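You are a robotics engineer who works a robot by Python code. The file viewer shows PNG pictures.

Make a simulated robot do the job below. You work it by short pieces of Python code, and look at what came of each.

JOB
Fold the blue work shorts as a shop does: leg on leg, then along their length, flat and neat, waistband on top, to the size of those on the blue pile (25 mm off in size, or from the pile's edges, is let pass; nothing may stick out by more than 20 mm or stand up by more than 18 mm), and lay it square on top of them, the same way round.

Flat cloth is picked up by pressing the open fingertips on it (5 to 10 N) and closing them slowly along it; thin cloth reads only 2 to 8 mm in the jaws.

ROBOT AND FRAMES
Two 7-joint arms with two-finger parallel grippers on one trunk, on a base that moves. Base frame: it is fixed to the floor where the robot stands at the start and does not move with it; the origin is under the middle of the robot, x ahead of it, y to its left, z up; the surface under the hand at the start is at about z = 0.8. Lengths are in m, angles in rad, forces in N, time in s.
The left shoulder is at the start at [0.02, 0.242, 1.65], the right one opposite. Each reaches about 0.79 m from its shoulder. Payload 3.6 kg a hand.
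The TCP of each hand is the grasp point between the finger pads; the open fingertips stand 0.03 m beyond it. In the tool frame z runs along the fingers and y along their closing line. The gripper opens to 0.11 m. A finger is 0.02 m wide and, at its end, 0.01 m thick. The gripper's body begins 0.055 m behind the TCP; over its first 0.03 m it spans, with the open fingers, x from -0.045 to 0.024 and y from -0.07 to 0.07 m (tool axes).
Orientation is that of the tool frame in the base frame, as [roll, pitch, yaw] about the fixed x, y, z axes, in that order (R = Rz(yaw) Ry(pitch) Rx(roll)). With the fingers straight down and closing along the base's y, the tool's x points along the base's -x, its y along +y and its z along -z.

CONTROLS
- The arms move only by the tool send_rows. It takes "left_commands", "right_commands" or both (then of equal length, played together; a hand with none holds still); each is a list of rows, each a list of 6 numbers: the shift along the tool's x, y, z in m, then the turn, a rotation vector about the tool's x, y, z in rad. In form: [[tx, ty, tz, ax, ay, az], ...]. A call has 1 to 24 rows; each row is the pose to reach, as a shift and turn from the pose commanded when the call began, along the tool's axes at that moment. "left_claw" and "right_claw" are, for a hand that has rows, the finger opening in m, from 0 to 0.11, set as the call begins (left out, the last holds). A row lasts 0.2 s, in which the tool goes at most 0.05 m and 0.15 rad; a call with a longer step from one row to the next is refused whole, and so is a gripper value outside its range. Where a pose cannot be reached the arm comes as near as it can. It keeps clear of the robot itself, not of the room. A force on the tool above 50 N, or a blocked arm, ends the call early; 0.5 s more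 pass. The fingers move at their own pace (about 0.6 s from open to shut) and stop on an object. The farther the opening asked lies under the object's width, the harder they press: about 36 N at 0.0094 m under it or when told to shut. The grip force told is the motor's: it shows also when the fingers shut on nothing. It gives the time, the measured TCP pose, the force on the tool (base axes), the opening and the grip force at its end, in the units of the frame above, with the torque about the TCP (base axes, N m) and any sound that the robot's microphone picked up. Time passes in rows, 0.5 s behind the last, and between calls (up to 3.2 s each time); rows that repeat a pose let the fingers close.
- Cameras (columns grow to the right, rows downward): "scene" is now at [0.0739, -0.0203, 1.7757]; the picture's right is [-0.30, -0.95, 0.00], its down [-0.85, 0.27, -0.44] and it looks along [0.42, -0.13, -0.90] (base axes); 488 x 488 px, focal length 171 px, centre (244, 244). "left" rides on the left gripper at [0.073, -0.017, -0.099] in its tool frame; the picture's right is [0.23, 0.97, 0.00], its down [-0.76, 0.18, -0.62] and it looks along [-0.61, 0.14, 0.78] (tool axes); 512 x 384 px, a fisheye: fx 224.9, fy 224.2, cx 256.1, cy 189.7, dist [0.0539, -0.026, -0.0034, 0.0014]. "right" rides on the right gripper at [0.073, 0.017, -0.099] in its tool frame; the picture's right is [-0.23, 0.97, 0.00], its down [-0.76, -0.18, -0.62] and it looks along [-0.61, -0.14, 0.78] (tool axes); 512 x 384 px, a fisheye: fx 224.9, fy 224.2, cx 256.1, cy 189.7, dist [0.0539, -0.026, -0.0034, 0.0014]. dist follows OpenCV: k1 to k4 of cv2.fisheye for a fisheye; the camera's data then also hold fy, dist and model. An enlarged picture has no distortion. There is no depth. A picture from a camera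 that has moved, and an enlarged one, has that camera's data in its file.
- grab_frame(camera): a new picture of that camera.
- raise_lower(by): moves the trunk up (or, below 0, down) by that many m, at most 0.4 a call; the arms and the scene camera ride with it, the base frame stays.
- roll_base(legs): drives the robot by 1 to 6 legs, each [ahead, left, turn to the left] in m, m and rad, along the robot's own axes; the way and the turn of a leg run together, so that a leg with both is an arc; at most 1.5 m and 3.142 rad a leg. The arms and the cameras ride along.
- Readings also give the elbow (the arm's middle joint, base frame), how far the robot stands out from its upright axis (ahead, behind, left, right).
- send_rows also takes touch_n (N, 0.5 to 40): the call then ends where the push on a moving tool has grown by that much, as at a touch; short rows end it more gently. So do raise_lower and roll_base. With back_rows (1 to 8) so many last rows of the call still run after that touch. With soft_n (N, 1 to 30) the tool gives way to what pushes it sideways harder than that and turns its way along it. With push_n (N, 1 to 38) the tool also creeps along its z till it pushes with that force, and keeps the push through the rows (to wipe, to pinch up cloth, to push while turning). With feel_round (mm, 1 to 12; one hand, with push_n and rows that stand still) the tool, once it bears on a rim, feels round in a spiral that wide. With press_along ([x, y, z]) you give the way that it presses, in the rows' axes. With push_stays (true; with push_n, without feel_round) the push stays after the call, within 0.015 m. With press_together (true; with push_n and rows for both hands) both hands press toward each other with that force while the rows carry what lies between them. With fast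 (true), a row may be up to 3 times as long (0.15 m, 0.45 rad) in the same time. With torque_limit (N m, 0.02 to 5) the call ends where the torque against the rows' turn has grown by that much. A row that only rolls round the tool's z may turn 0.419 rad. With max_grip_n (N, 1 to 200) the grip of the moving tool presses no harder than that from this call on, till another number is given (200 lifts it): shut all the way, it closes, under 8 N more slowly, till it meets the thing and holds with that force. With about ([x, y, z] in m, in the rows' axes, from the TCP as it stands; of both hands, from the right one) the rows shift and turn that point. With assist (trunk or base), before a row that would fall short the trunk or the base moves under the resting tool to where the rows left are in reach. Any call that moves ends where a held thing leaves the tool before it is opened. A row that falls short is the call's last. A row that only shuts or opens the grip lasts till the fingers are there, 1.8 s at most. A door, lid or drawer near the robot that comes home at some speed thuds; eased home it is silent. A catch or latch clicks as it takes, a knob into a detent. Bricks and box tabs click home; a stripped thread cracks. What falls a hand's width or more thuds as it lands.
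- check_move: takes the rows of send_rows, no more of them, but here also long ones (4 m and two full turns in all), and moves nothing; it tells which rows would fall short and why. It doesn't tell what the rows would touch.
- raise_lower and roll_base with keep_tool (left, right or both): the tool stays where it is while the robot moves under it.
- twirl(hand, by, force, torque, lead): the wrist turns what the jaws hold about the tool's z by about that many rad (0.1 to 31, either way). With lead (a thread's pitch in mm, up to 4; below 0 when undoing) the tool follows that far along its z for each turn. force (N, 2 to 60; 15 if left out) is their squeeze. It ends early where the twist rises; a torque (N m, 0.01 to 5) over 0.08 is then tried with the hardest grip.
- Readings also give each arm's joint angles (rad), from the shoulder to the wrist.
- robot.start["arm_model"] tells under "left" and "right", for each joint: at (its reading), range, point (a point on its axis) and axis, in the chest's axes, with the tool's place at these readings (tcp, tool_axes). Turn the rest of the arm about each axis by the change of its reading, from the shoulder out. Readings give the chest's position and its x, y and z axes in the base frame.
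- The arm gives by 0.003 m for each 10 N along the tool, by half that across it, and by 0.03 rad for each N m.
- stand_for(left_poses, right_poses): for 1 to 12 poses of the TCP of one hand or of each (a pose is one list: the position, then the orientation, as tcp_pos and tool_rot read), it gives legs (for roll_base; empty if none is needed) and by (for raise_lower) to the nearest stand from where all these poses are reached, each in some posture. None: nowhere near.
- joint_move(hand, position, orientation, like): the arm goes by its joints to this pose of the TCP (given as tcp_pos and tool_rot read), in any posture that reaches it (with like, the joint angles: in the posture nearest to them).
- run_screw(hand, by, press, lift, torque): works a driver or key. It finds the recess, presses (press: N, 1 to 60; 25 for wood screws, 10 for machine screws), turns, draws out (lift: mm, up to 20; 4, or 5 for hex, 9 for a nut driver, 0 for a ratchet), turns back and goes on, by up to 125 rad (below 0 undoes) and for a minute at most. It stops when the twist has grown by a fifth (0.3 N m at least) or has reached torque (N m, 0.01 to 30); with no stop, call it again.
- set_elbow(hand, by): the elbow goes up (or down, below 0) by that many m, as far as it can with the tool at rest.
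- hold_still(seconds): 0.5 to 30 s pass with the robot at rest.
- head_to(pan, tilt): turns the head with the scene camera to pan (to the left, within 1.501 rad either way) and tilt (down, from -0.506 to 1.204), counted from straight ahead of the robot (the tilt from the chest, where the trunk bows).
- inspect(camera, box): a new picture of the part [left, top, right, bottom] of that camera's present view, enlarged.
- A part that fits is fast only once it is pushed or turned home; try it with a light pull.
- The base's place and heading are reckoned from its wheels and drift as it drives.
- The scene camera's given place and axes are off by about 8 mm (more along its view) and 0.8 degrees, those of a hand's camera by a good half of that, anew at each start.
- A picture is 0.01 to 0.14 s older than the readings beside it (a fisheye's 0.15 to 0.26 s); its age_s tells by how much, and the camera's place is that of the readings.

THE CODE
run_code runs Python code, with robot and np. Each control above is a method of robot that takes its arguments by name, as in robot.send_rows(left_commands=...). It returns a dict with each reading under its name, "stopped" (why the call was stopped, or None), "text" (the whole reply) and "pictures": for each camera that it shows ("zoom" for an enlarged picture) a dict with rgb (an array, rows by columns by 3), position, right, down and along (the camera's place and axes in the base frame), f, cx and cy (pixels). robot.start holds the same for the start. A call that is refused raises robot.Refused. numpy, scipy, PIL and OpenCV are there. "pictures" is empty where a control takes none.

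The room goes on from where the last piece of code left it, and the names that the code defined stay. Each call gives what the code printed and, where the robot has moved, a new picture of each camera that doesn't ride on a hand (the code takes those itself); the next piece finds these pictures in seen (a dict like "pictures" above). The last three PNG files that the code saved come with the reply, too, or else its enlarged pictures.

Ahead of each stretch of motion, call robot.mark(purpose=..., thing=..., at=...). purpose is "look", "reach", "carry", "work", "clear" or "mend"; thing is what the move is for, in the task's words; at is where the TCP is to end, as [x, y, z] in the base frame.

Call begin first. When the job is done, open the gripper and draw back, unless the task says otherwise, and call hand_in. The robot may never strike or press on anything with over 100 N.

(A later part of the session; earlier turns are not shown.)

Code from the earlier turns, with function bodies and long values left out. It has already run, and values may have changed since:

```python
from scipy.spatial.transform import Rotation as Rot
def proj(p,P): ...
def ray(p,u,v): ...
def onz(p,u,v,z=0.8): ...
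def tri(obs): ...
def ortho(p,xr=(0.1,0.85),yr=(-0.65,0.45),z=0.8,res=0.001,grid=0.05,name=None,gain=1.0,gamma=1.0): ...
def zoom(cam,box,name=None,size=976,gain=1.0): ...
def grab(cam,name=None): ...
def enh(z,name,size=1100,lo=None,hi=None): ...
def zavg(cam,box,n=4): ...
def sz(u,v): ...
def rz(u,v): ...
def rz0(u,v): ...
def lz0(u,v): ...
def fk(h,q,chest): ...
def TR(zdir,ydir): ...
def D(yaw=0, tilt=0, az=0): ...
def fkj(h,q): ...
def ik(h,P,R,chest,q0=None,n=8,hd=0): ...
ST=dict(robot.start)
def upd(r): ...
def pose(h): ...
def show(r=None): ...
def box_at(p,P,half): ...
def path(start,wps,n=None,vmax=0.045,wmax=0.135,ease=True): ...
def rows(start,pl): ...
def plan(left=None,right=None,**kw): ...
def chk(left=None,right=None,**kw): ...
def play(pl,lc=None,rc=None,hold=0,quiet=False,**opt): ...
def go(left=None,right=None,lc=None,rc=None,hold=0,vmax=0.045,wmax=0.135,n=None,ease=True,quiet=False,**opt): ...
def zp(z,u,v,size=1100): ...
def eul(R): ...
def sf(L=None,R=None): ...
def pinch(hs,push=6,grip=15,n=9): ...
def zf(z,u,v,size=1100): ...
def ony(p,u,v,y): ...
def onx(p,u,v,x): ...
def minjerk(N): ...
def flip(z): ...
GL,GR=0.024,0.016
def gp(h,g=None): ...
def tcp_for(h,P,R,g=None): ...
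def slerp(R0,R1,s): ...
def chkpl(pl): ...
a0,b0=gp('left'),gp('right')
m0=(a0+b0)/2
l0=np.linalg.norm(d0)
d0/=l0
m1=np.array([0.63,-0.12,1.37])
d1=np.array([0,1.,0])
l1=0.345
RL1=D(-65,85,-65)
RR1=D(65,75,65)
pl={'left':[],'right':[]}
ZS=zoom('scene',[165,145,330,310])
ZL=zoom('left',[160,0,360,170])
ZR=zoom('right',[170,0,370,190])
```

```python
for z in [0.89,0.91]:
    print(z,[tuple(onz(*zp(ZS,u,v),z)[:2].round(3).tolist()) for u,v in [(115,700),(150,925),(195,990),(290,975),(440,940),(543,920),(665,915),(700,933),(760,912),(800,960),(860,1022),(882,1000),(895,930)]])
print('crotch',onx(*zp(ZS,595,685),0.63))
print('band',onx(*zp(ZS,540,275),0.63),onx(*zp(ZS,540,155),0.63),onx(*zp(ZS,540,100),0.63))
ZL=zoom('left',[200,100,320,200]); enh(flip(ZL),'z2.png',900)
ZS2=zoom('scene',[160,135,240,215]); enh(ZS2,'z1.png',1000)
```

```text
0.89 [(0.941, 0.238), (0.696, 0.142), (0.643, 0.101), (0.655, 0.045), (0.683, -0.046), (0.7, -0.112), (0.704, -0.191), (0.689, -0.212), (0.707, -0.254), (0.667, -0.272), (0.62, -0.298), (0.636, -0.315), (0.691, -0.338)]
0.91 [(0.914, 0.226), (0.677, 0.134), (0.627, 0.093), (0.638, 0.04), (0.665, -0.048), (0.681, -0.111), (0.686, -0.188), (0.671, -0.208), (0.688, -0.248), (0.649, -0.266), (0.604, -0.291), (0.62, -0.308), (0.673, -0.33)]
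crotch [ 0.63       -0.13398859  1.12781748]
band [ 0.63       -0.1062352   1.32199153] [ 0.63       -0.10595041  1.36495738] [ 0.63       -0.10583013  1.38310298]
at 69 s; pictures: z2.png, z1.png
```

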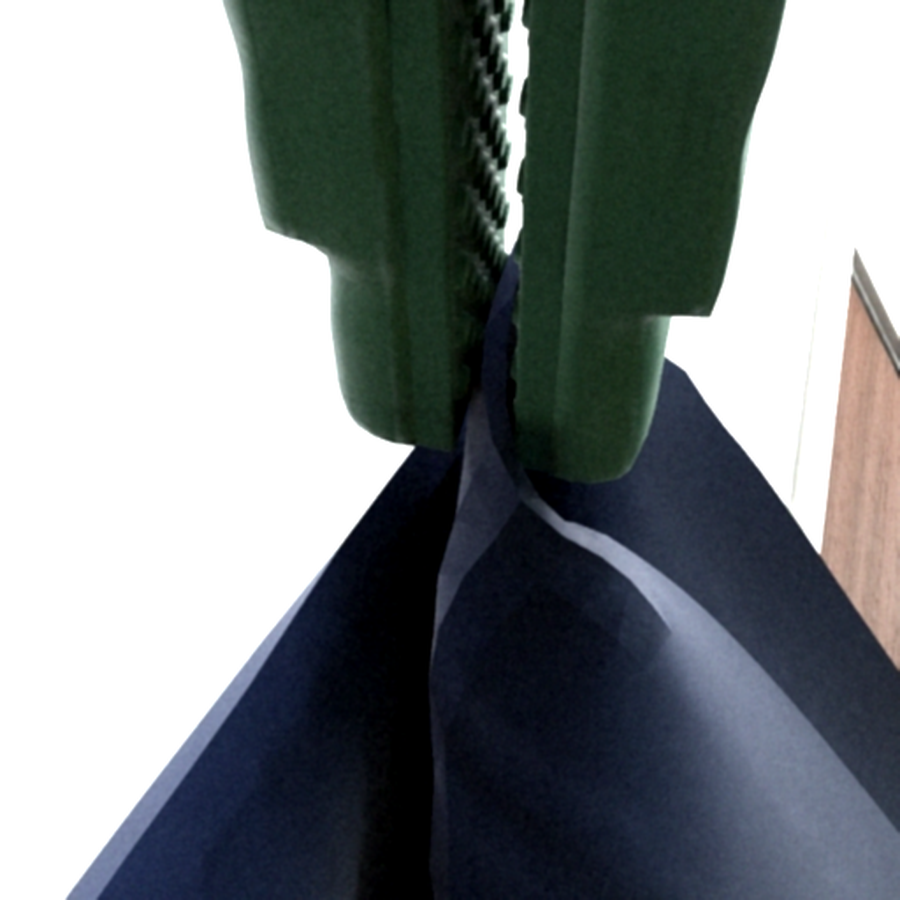

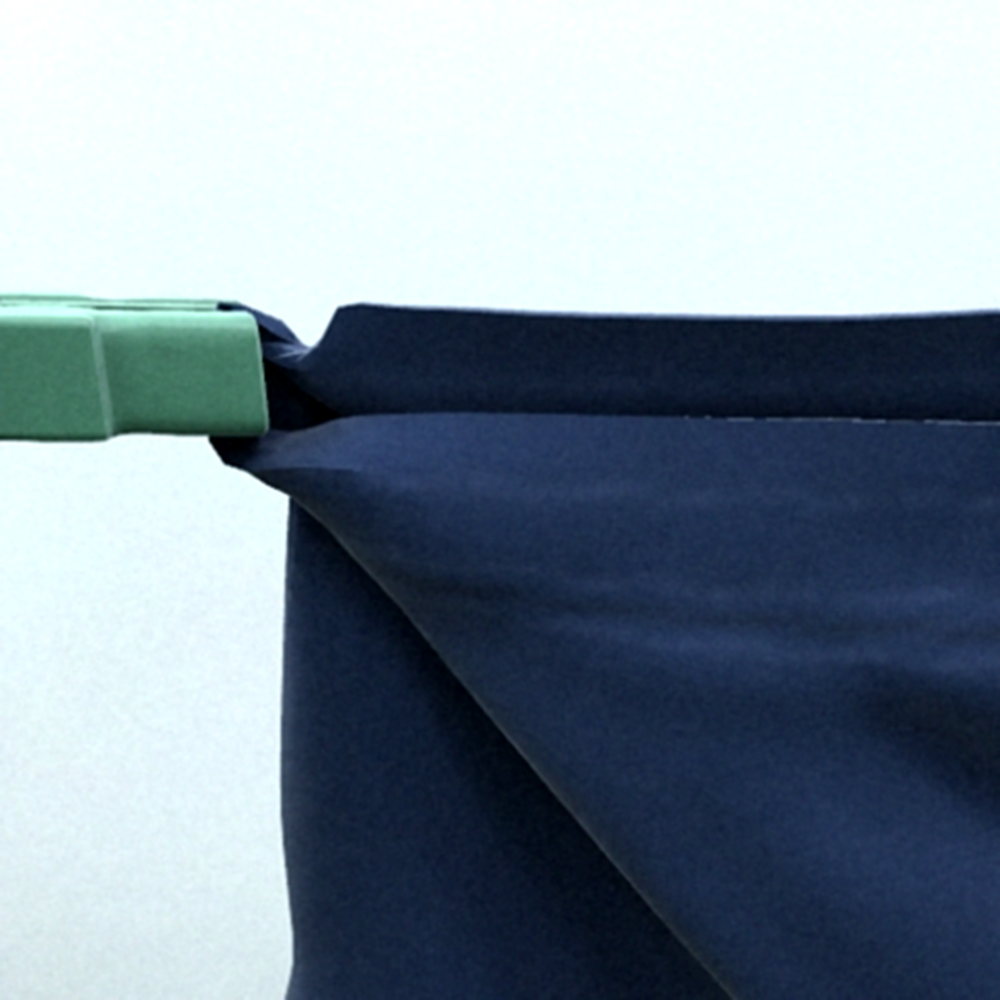

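```python
def RX(a): return Rot.from_euler('x',a,degrees=True).as_matrix()
def RY(a): return Rot.from_euler('y',a,degrees=True).as_matrix()
def RZ(a): return Rot.from_euler('z',a,degrees=True).as_matrix()
def two(m,RL,RR,l=0.342,ang=0):
    d=RZ(ang)@np.array([0,1.,0]); m=np.array(m,float)
    return tcp_for('left',m+d*l/2,RL),tcp_for('right',m-d*l/2,RR)
def seg(prev,nxt,ss):
    return [(prev[0]+(nxt[0]-prev[0])*s,slerp(prev[1],nxt[1],s)) for s in ss]
RRn=lambda t,piv: RY(-t)@RX(piv)@D(90)
print(RRn(70,30).round(2))
A0=two([0.74,-0.28,1.30],D(-50,85,-50),RRn(70,25))
A1=two([0.725,-0.24,1.25],D(-50,85,-50),RRn(70,25))
A2=two([0.68,-0.14,1.195],D(-55,80,-55),RRn(65,28))
A3=two([0.48,-0.12,1.02],D(-75,60,-75),RRn(40,30))
A4=two([0.27,-0.12,0.84],D(-90,45,-90),RRn(5,30))
pl={}
for i,h in enumerate(['left','right']):
    pl[h]=seg(pose(h),A0[i],minjerk(14))+path(A0[i],[A1[i],A2[i]],n=9)
chkpl(pl)
pl2={h:pl[h]+path(A2[i],[A3[i],A4[i]],n=18) for i,h in enumerate(['left','right'])}
chkpl(pl2)
```

```text
[[ 0.47 -0.34  0.81]
 [-0.87  0.    0.5 ]
 [-0.17 -0.94 -0.3 ]]
left max step 0.027 0.035
right max step 0.026 0.18
every row is in reach
left max step 0.031 0.059
right max step 0.031 0.18
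every row is in reach
at 69 s; pictures: scene
```

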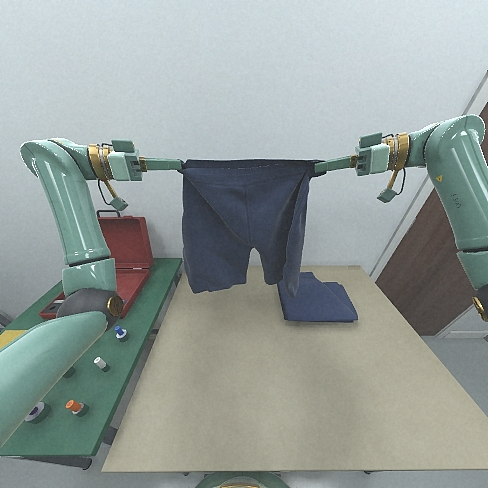

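```python
robot.mark(purpose='work',thing='blue work shorts: lay them out flat on the table',at=[float(v) for v in A4[1][0]])
pl={h:seg(pose(h),A0[i],minjerk(18)) for i,h in enumerate(['left','right'])}
r=play(pl)
S=grab('scene'); u,v=proj(S,[0.76,-0.28,1.03])
ZS=zoom('scene',[u-75,v-75,u+75,v+75]); enh(ZS,'z1.png')
```

```text
>> ["left joints allow a turn about the tool's z of: [2.793, -3.316]", "right joints allow a turn about the tool's z of: [4.363, -1.571]"]
stopped: None
left [ 0.7244 -0.0899  1.302 ] z [ 0.64 -0.76 -0.09] y [0.77 0.64 0.  ] F [-3.7, 0.6, -2.2] gap 0.0035 grip 10.6 q [ 1.13 -0.17 -0.04  1.23  1.18 -1.25 -0.28] el [0.37 0.09 1.15]
right [ 0.7259 -0.4579  1.3049] z [ 0.85  0.42 -0.31] y [-0.34  0.01 -0.94] F [0.4, 1.1, -2.3] gap 0.0032 grip 36.5 q [ 1.21  0.67 -0.32  1.25  1.56 -1.25 -1.42] el [ 0.33 -0.53  1.2 ]
t 73.0 base [0.0403, -0.0981, -0.001] chest [0.0686, -0.1012, 1.2792] [0.997, -0.0002, -0.0779]
at 73 s; pictures: scene, z1.png
```

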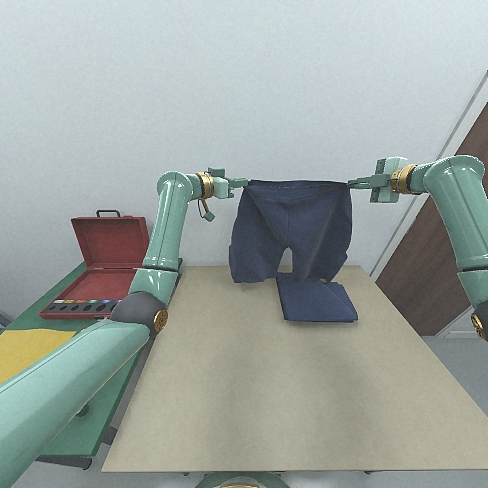

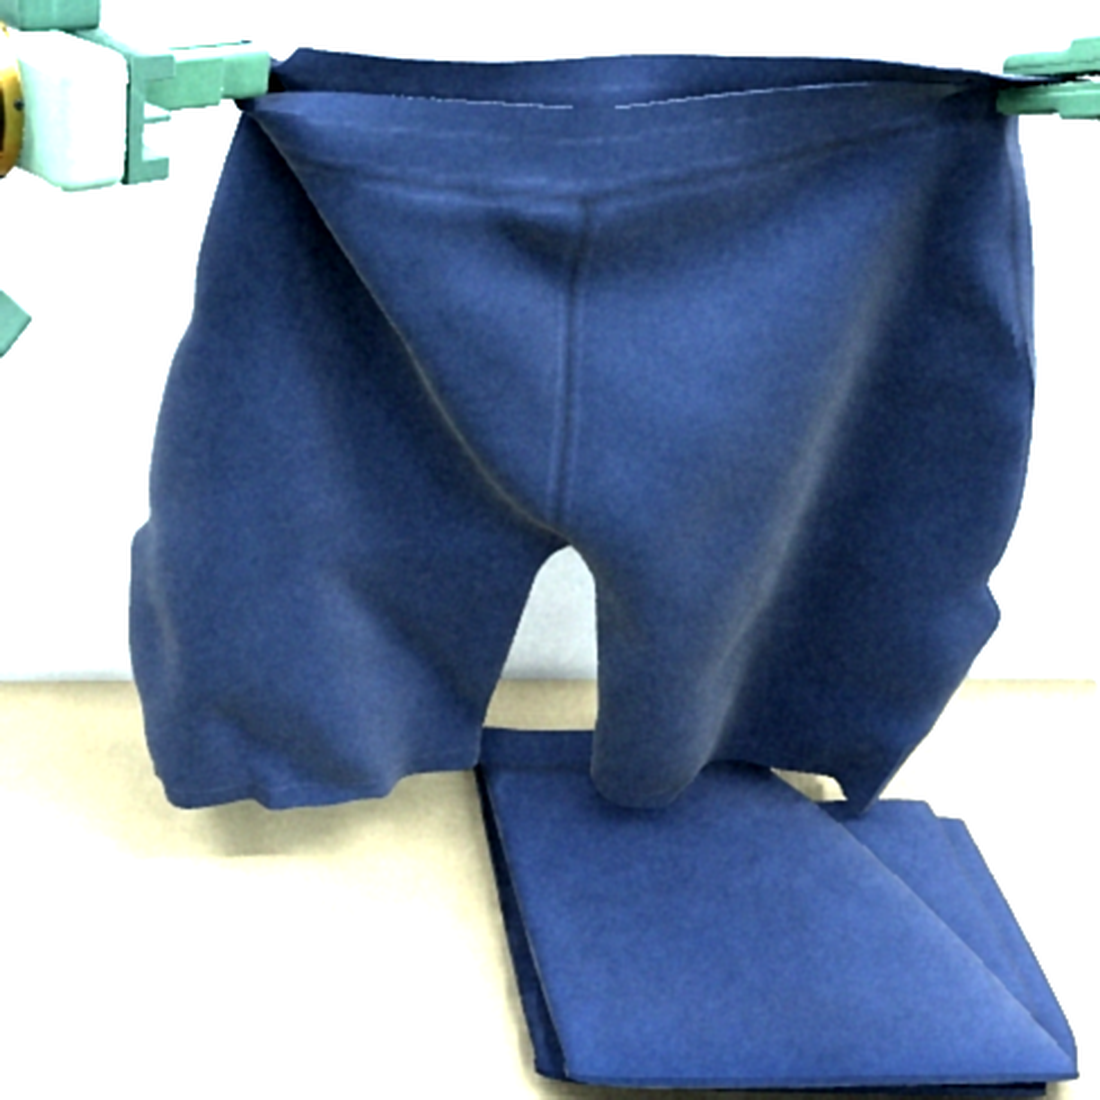

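```python
ZS=zoom('scene',[u-75,v-75,u+75,v+75]); enh(ZS,'z1.png')
yc=-0.275
B1=two([0.715,yc,1.245],D(-55,82,-55),RRn(68,25),l=0.345)
B2=two([0.50,yc,1.04],D(-70,62,-70),RRn(50,25),l=0.345)
B3=two([0.285,yc,0.835],D(-85,42,-85),RRn(28,22),l=0.345)
pl={h:path(pose(h),[B1[i],B2[i],B3[i]],n=24) for i,h in enumerate(['left','right'])}
chkpl(pl)
```

```text
left max step 0.028 0.045
right max step 0.029 0.037
every row is in reach
at 74 s; pictures: scene, z1.png
```

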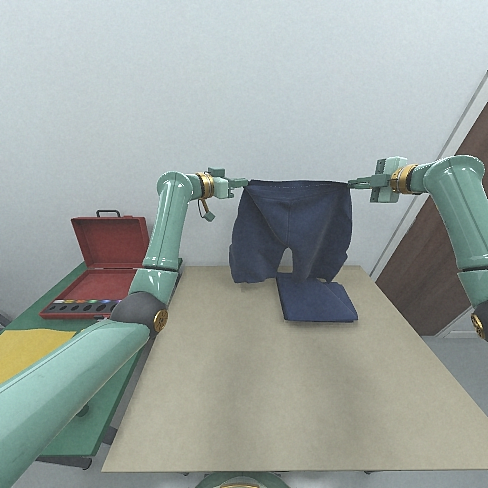

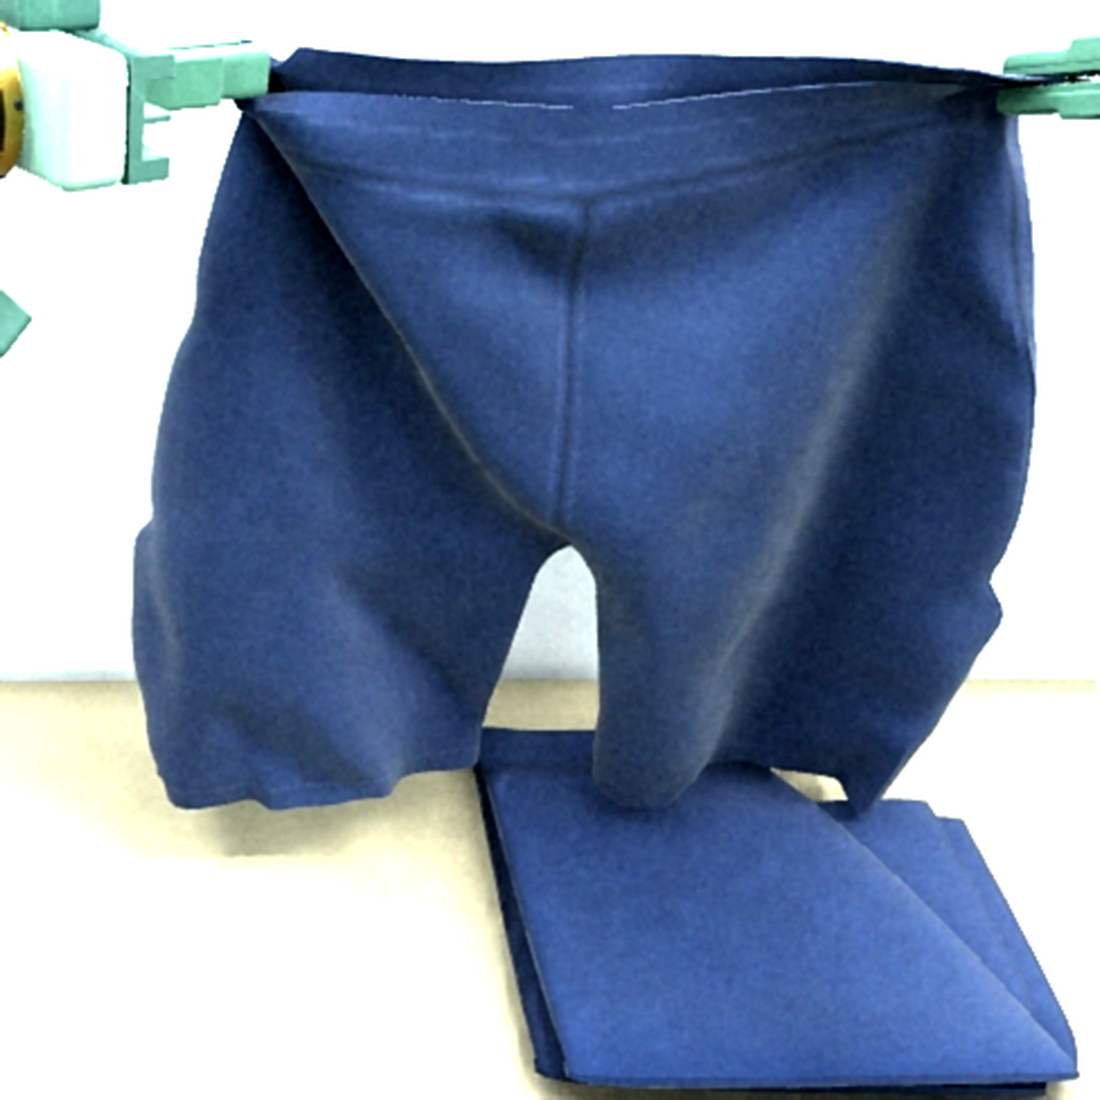

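```python
B1=two([0.685,yc,1.245],D(-55,82,-55),RRn(68,25),l=0.345)
B2=two([0.485,yc,1.04],D(-70,62,-70),RRn(50,25),l=0.345)
pl={h:path(pose(h),[B1[i],B2[i],B3[i]],n=24) for i,h in enumerate(['left','right'])}
robot.mark(purpose='work',thing='blue work shorts: lay them out flat on the table',at=[float(v) for v in B3[1][0]])
r=play(pl)
r=upd(robot.head_to(pan=-0.35,tilt=0.95))
def topview(c=(0.52,-0.28),half=120,name='o1.png',z=0.805,xr=(0.18,0.92),yr=(-0.68,0.12),res=0.0007,gain=1.35):
    S=grab('scene'); Z=zavg('scene',box_at(S,[c[0],c[1],0.8],half),n=2)
    ortho(Z,xr=xr,yr=yr,z=z,res=res,name=name,gain=gain); return Z
Z=topview(); enh(Z,'z1.png')
```

```text
>> ["left joints allow a turn about the tool's z of: [4.712, -0.873]", "right joints allow a turn about the tool's z of: [4.538, -3.316]"]
stopped: None
left [ 0.2834 -0.0887  0.8522] z [ 0.06 -0.67 -0.74] y [ 1.    0.09 -0.  ] F [-0.5, -1.7, -1.8] gap 0.0035 grip 10.0 q [-0.23  0.15 -0.47  2.08  1.08 -1.58 -0.55] el [0.02 0.18 0.98]
right [ 0.2778 -0.4547  0.848 ] z [ 0.44  0.38 -0.82] y [-0.88  0.   -0.47] F [0.9, 2.2, -0.5] gap 0.0032 grip 36.2 q [-0.78  0.65  0.3   2.11  1.38 -0.97 -1.52] el [-0.08 -0.54  1.1 ]
t 79.5 base [0.0404, -0.0981, -0.001] chest [0.0677, -0.1012, 1.2798] [0.997, -0.0001, -0.0769]
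at 81 s; pictures: scene, o1.png, z1.png
```

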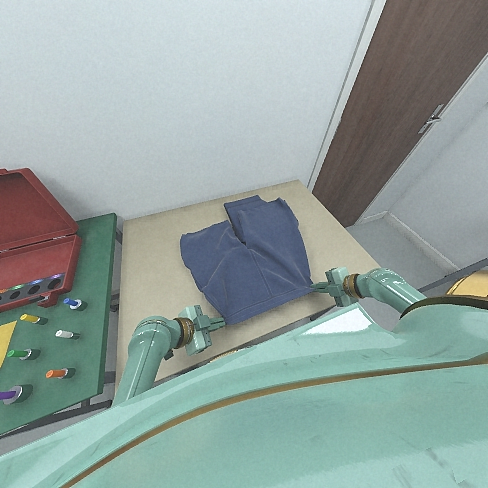

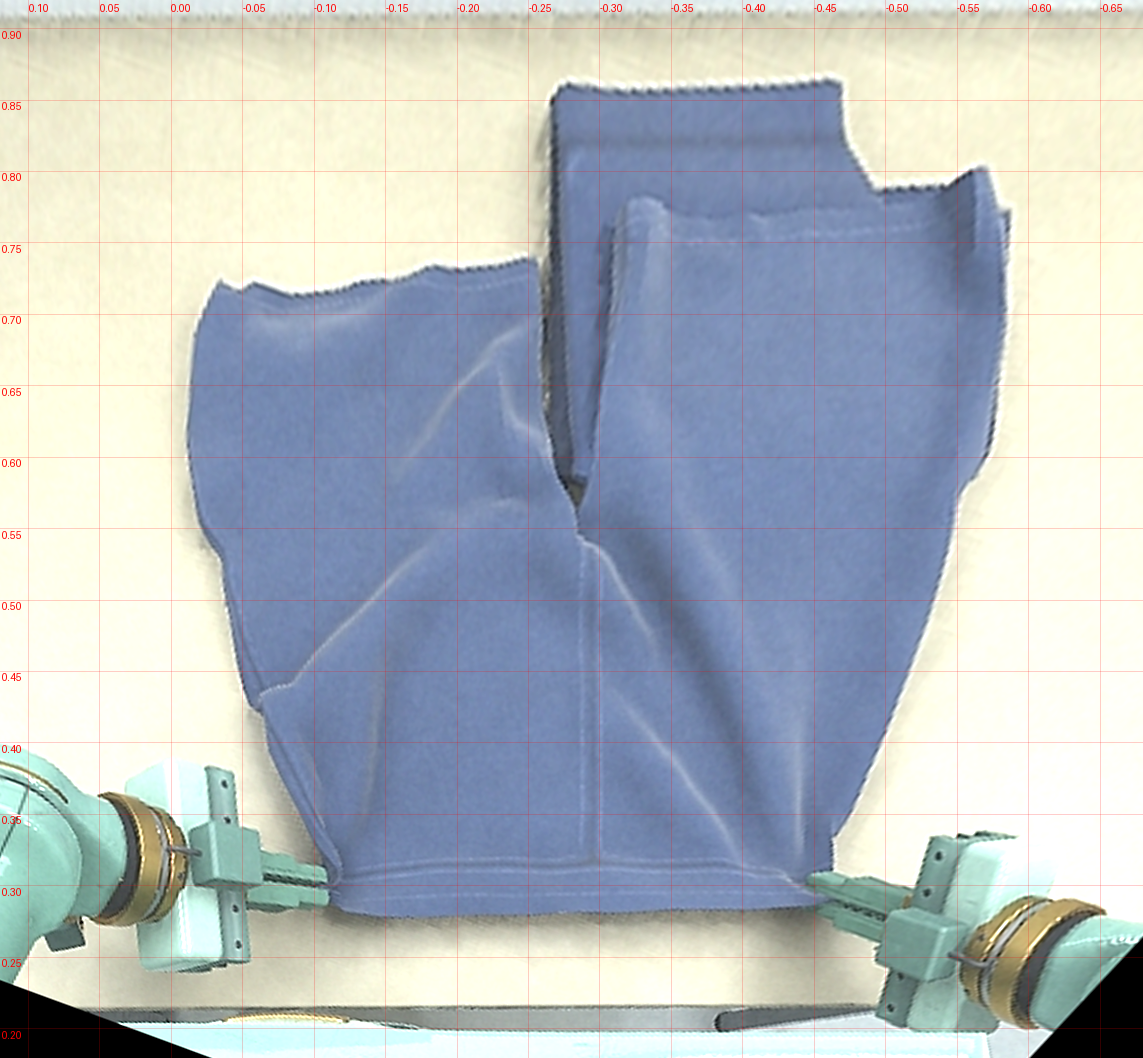

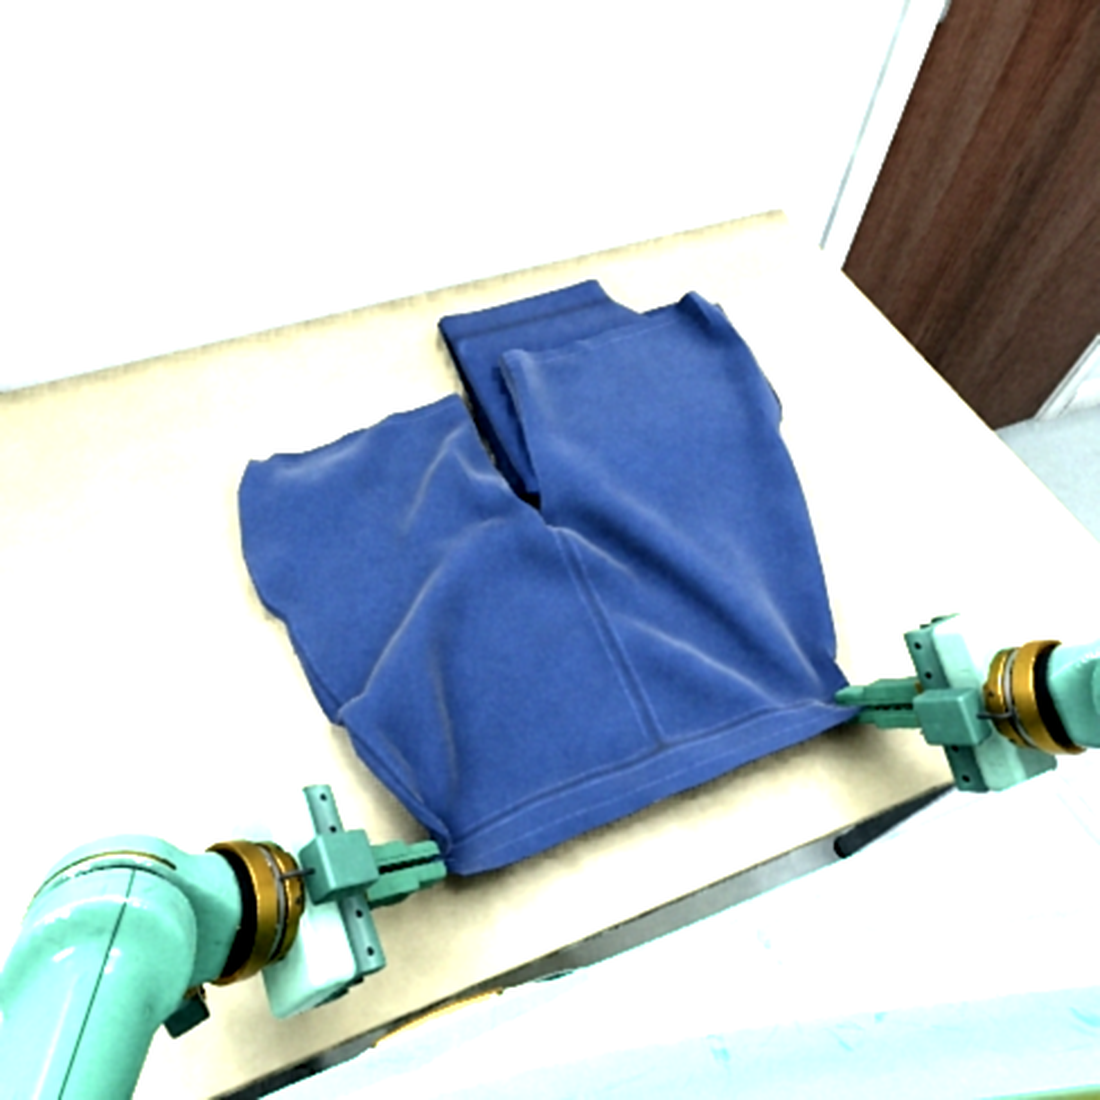

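```python
S=grab('scene')
Za=zavg('scene',box_at(S,[0.62,-0.12,0.8],42)); enh(Za,'z1.png')
Zb=zavg('scene',box_at(S,[0.66,-0.45,0.82],42)); enh(Zb,'z2.png')
Zc=zavg('scene',box_at(S,[0.36,-0.13,0.82],42)); enh(Zc,'z3.png')
```

```text
at 81 s; pictures: z1.png, z2.png, z3.png
```

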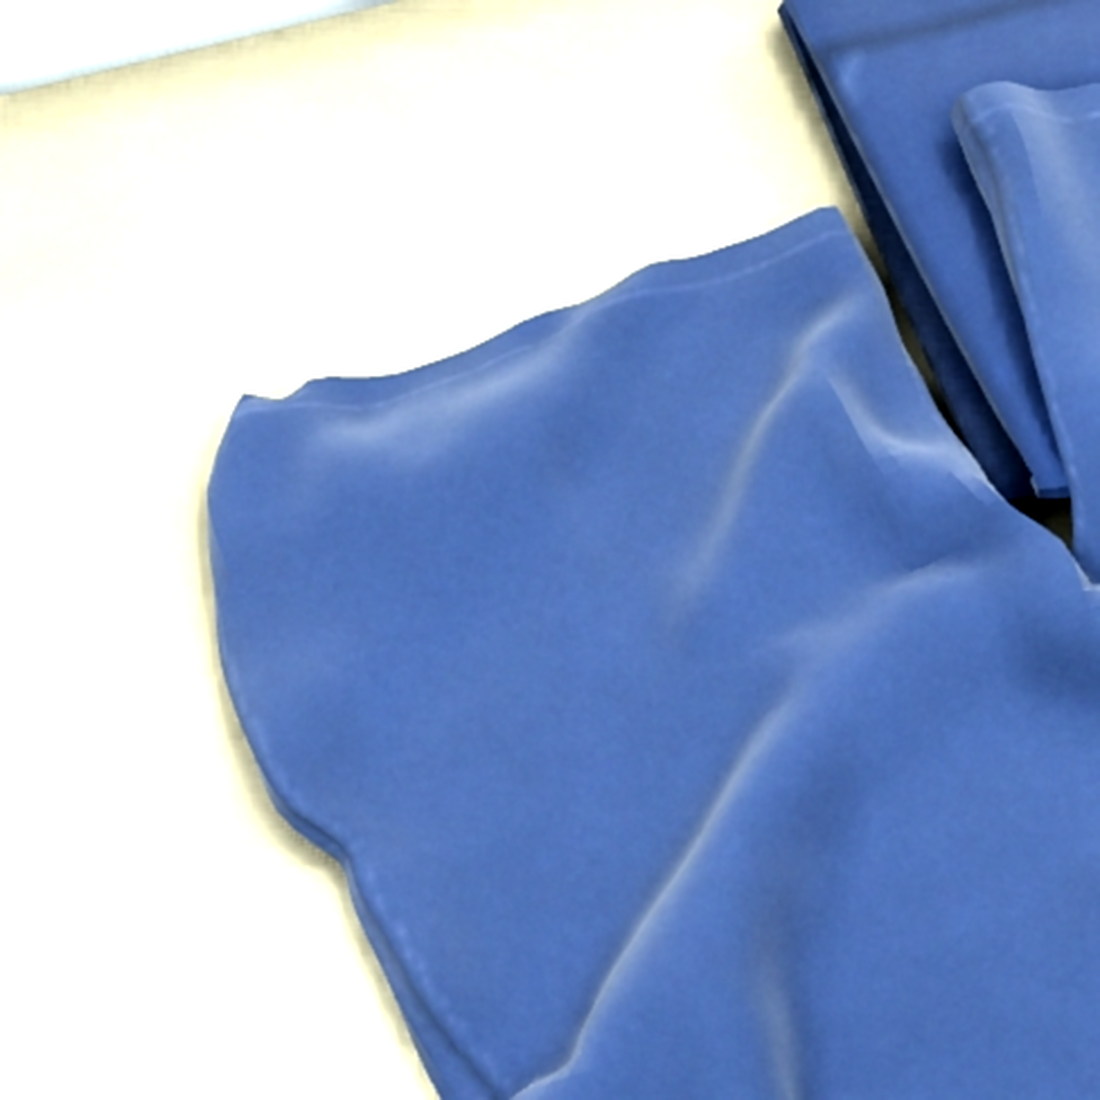

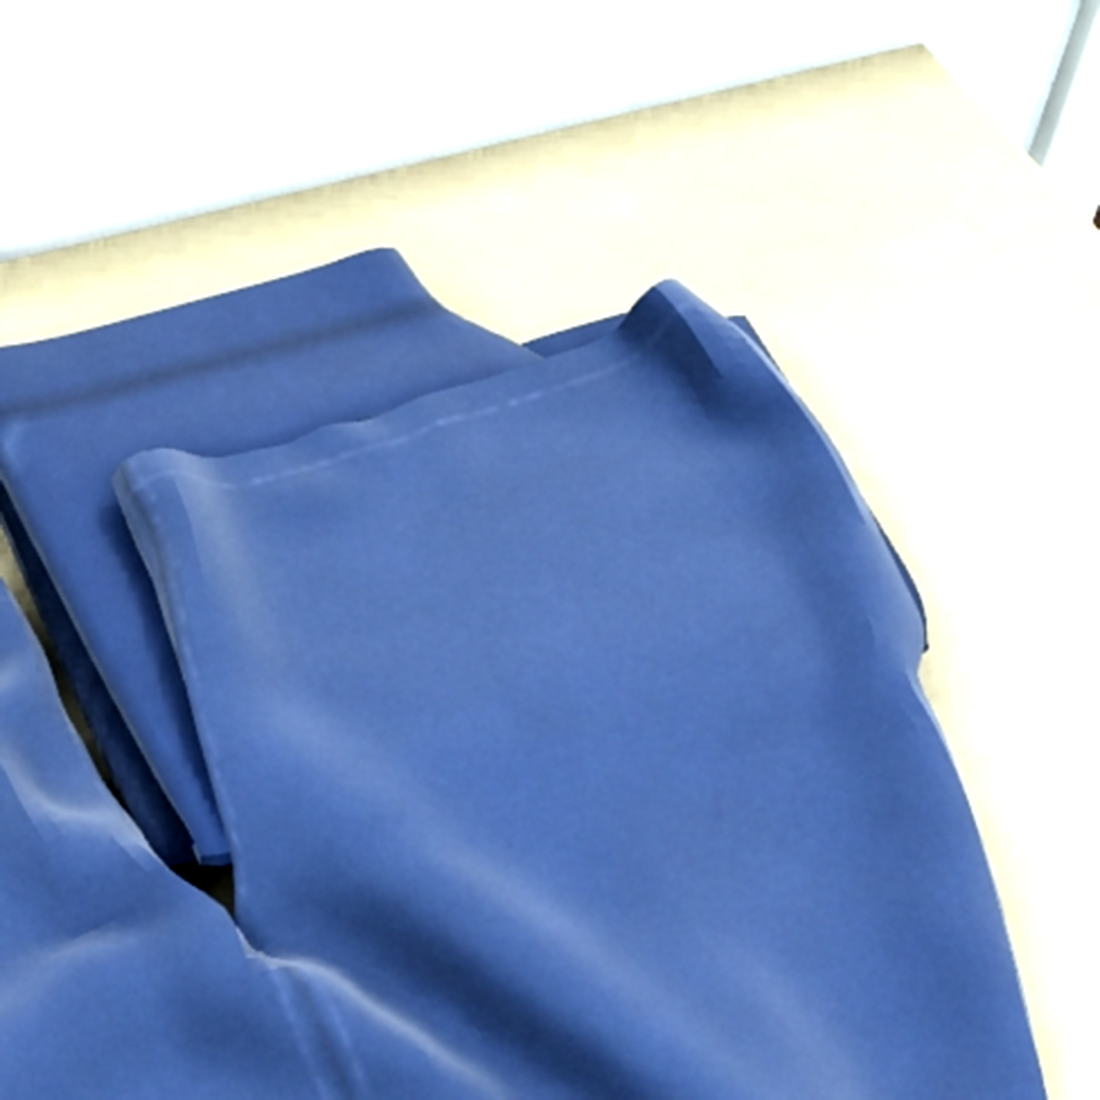

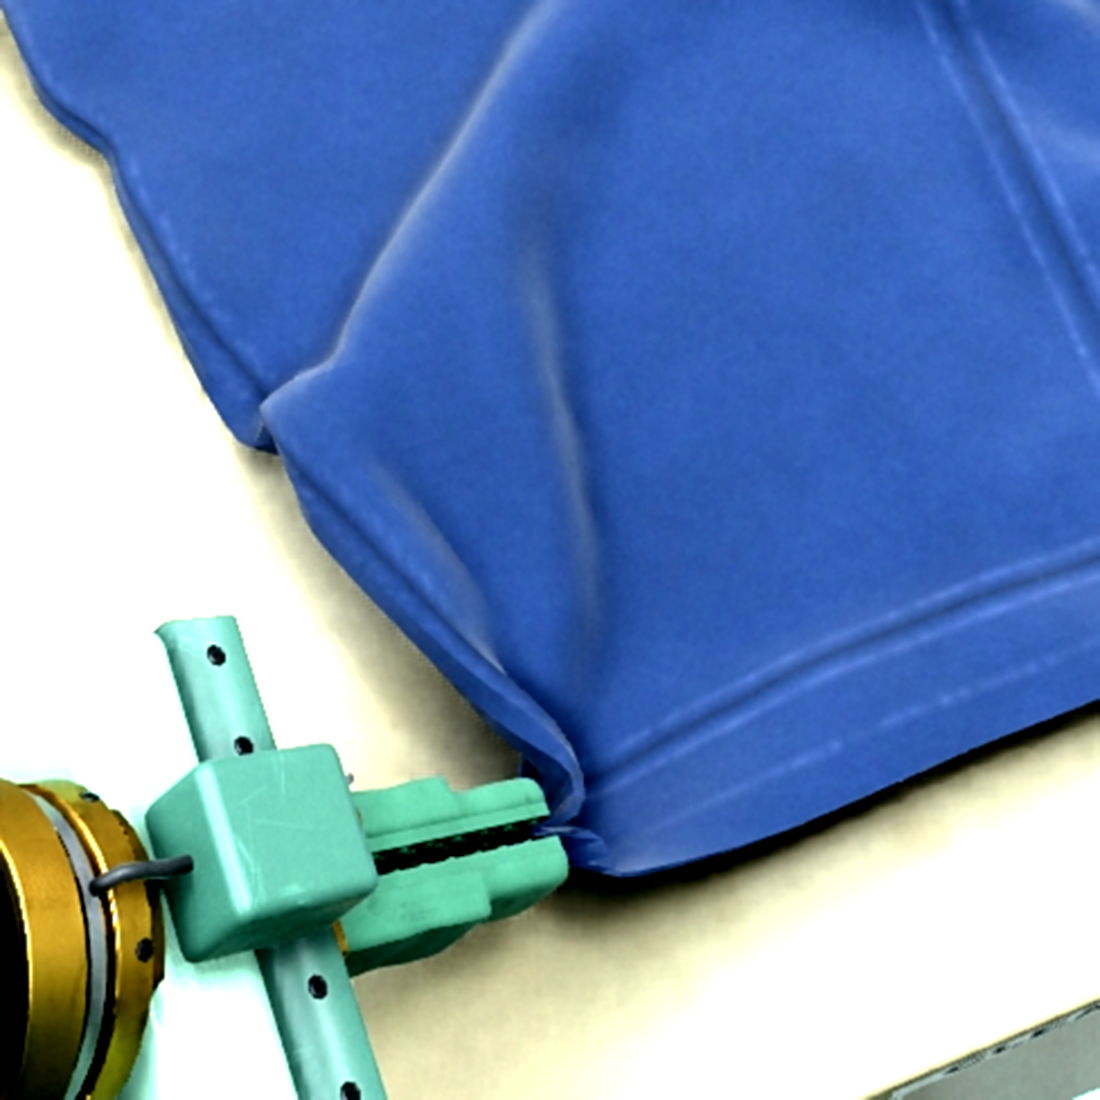

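```python
RLc=pose('left')[1]
Ls=(pose('left')[0],RLc); Rs=([0.70,-0.035,0.83],D(10,15,10))
Le=tcp_for('left',[0.28,-0.455,0.83],D(-85,30,-85)); Re=([0.715,-0.55,0.865],D(0,30,0))
Lm=tcp_for('left',[0.285,-0.28,0.96],D(-85,45,-85)); Rm=([0.71,-0.29,1.05],D(0,35,0))
print('start',sf(L=[Ls],R=[Rs]))
print('mid',sf(L=[Lm],R=[Rm]))
print('end',sf(L=[Le],R=[Re]))
print('start+mid',sf(L=[Ls,Lm],R=[Rs,Rm]))
print('mid+end',sf(L=[Lm,Le],R=[Rm,Re]))
print('all',sf(L=[Ls,Lm,Le],R=[Rs,Rm,Re]))
def chest_at(x,y,hd,z=1.28,dx=0.028): return np.array([x+dx*np.cos(hd),y+dx*np.sin(hd),z])
for b in [(0.05,-0.25,50),(0.05,-0.3,45),(0.05,-0.35,40),(0.06,-0.42,25),(0.06,-0.45,15),(0.08,-0.45,25)]:
    hd=np.radians(b[2]); ch=chest_at(b[0],b[1],hd)
    print(b,[round(ik(h,p,R,ch,hd=hd)[0],3) for h,(p,R) in [('left',Ls),('right',Rs),('left',Lm),('right',Rm),('left',Le),('right',Re)]])
```

```text
start ([[0.075, -0.075, 0.0], [0.0, 0.0, 0.524]], -0.1)
mid ([[0.0, 0.0, 0.262]], 0.0)
end ([[0.0, -0.15, 0.0], [0.0, 0.0, 0.262]], -0.1)
start+mid ([[0.0, 0.075, 0.0], [0.0, 0.0, 0.262]], -0.1)
mid+end ([[0.0, -0.225, 0.0], [0.0, 0.0, 0.524]], 0.0)
all (None, None)
(0.05, -0.25, 50) [0.0, 0.0, 0.0, 0.0, 0.104, 0.0]
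(0.05, -0.3, 45) [0.0, 0.015, 0.0, 0.0, 0.014, 0.0]
(0.05, -0.35, 40) [0.0, 0.056, 0.0, 0.0, 0.0, 0.0]
(0.06, -0.42, 25) [0.0, 0.145, 0.0, 0.0, 0.0, 0.0]
(0.06, -0.45, 15) [0.0, 0.207, 0.0, 0.0, 0.0, 0.0]
(0.08, -0.45, 25) [0.0, 0.155, 0.0, 0.0, 0.0, 0.0]
at 81 s; pictures: scene
```

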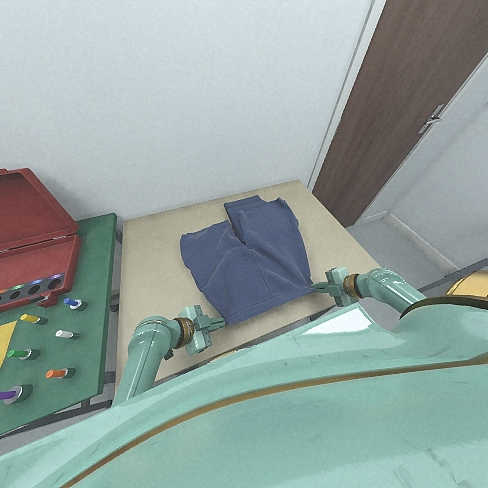

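```python
def leg_to(x,y,hd_deg):
    bx,by,bh=ST['robot x, y, heading']; th=np.radians(hd_deg)-bh
    d=(Rot.from_euler('z',-bh).as_matrix()@np.array([x-bx,y-by,0]))[:2]
    V=np.eye(2) if abs(th)<1e-4 else np.array([[np.sin(th),-(1-np.cos(th))],[1-np.cos(th),np.sin(th)]])/th
    a=np.linalg.solve(V,d); return [float(a[0]),float(a[1]),float(th)]
p,R=pose('right')
W=[(p-R[:,2]*0.05+np.array([0,0,0.01]),R),([0.36,-0.50,0.97],D(50,20,20)),([0.59,-0.39,0.99],D(-30,15,-30))]
chk(right=W); print(leg_to(0.06,-0.19,40))
```

```text
18 rows: every row is in reach
[-0.013139118883154617, -0.0950255007909525, 0.6991317007977318]
at 81 s; pictures: scene
```

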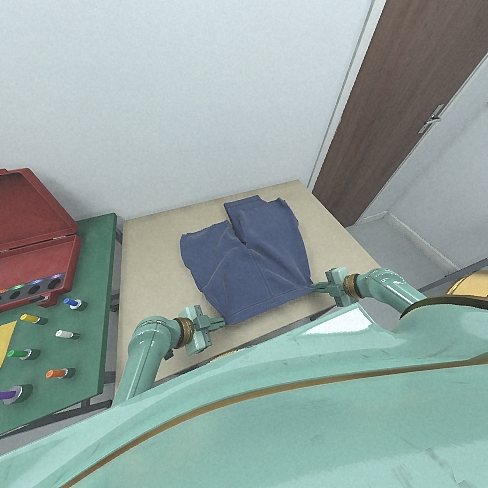

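```python
robot.mark(purpose='clear',thing='right waist corner of the blue work shorts',at=[0.25,-0.48,0.9])
p,R=pose('right'); p1=p+np.array([0,0.002,-0.006])
r=play({'right':[(p1,R)]*2},rc=0.03,quiet=True)
robot.mark(purpose='reach',thing='hem corner of the left leg of the blue work shorts',at=[0.67,-0.06,0.99])
r=go(right=W)
r=upd(robot.roll_base(legs=[leg_to(0.06,-0.19,40)],keep_tool='left')); show(r); print(r['text'][-600:])
R5=grab('right','r.png')
```

```text
>> ["right joints allow a turn about the tool's z of: [4.538, -3.316]"]
  >> ["right joints allow a turn about the tool's z of: [1.222, -4.712]"]
stopped: None
left [ 0.2831 -0.089   0.8521] z [ 0.06 -0.67 -0.74] y [ 1.    0.09 -0.  ] F [-0.1, 0.6, -2.0] gap 0.0035 grip 10.1 q [-0.23  0.15 -0.47  2.08  1.07 -1.58 -0.55] el [0.02 0.17 0.98]
right [ 0.5907 -0.3903  0.9902] z [ 0.22 -0.13 -0.97] y [ 0.5   0.87 -0.  ] F [0.1, -0.5, 0.2] gap 0.0301 grip 0.0 q [ 0.87  0.56 -0.67  1.53  1.42 -2.18  1.79] el [ 0.3  -0.49  1.1 ]
t 85.8 base [0.0403, -0.0981, -0.001] chest [0.0679, -0.1013, 1.2797] [0.997, -0.0002, -0.0771]
stopped: None
left [ 0.2837 -0.0901  0.8522] z [ 0.07 -0.67 -0.74] y [1.  0.1 0. ] F [0.6, -0.6, -2.0] gap 0.0035 grip 10.5 q [ 0.17  0.04 -0.74  1.72  1.47 -1.96 -0.7 ] el [-0.02  0.05  0.97]
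right [ 0.667  -0.0601  0.9899] z [ 0.25  0.05 -0.97] y [-0.18  0.98 -0.  ] F [0.2, -0.4, 0.1] gap 0.0301 grip 0.0 q [ 0.87  0.56 -0.67  1.54  1.42 -2.18  1.78] el [ 0.51 -0.33  1.1 ]
t 92.0 base [0.0586, -0.1913, 0.7] chest [0.0817, -0.1773, 1.2796] [0.7606, 0.6446, -0.0773]
9691]
right_tcp_pos: [0.667, -0.0601, 0.9899]
right_tool_rot: [-3.14, 0.262, -2.956]
right_wrist_force: [0.2, -0.4, 0.1]
right_moment: [0.07, 0.03, 0.02]
right_finger_gap: 0.0301
right_grip_force: 0.0
right_joint angles: [0.871, 0.565, -0.668, 1.538, 1.417, -2.182, 1.785]
right_elbow: [0.5121, -0.329, 1.1032]
trunk travel left (down, up): [-0.393, 0.37]
robot x, y, heading: [0.0586, -0.1913, 0.7]
stands out: [0.59, 0.3, 0.31, 0.47]
chest position: [0.0817, -0.1773, 1.2796]
chest axes: [[0.7606, 0.6446, -0.0773], [-0.6465, 0.7629, 0.0001], [0.059, 0.0499, 0.997]]
head pan, tilt: [-0.353, 0.948]
at 92 s; pictures: scene, r.png
```

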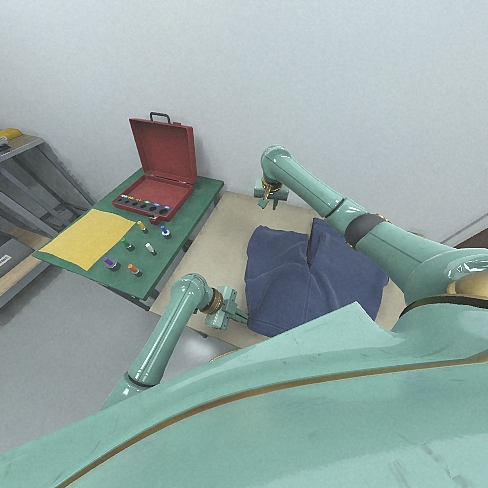

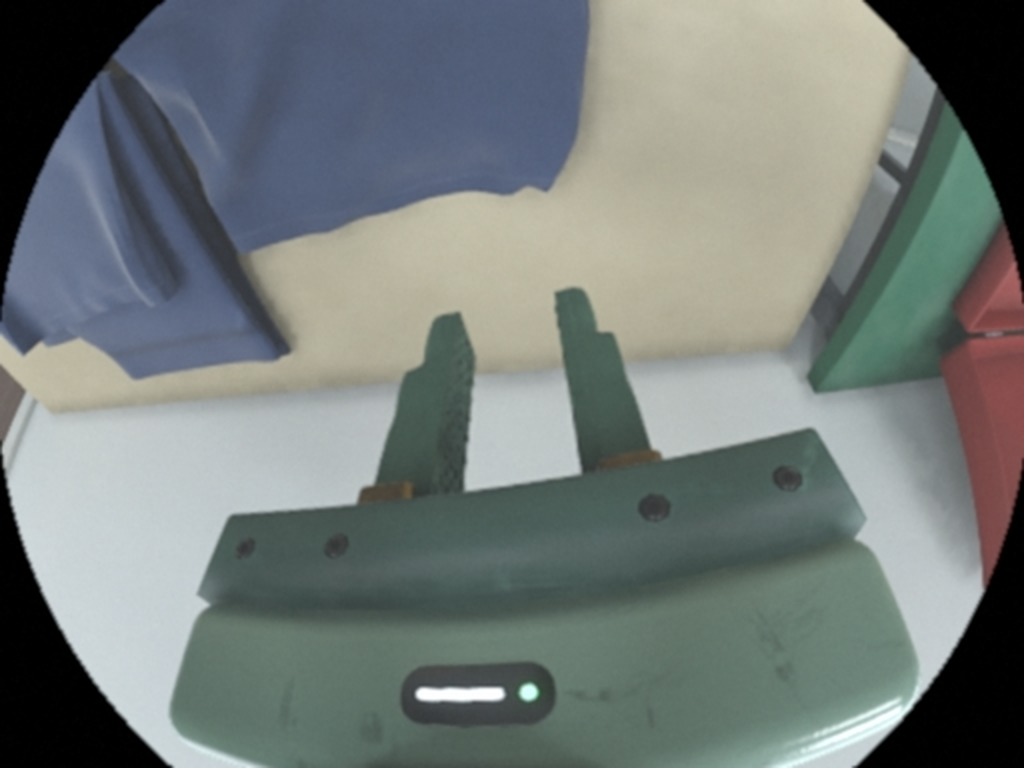

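```python
ZR=zavg('right',[200,20,320,140]); enh(flip(ZR),'z1.png')
ortho(R5,xr=(0.5,0.92),yr=(-0.62,0.08),z=0.805,res=0.0006,name='o2.png',gain=1.3)
Z=topview(c=(0.5,-0.25),half=100)
```

```text
at 92 s; pictures: z1.png, o2.png, o1.png
```

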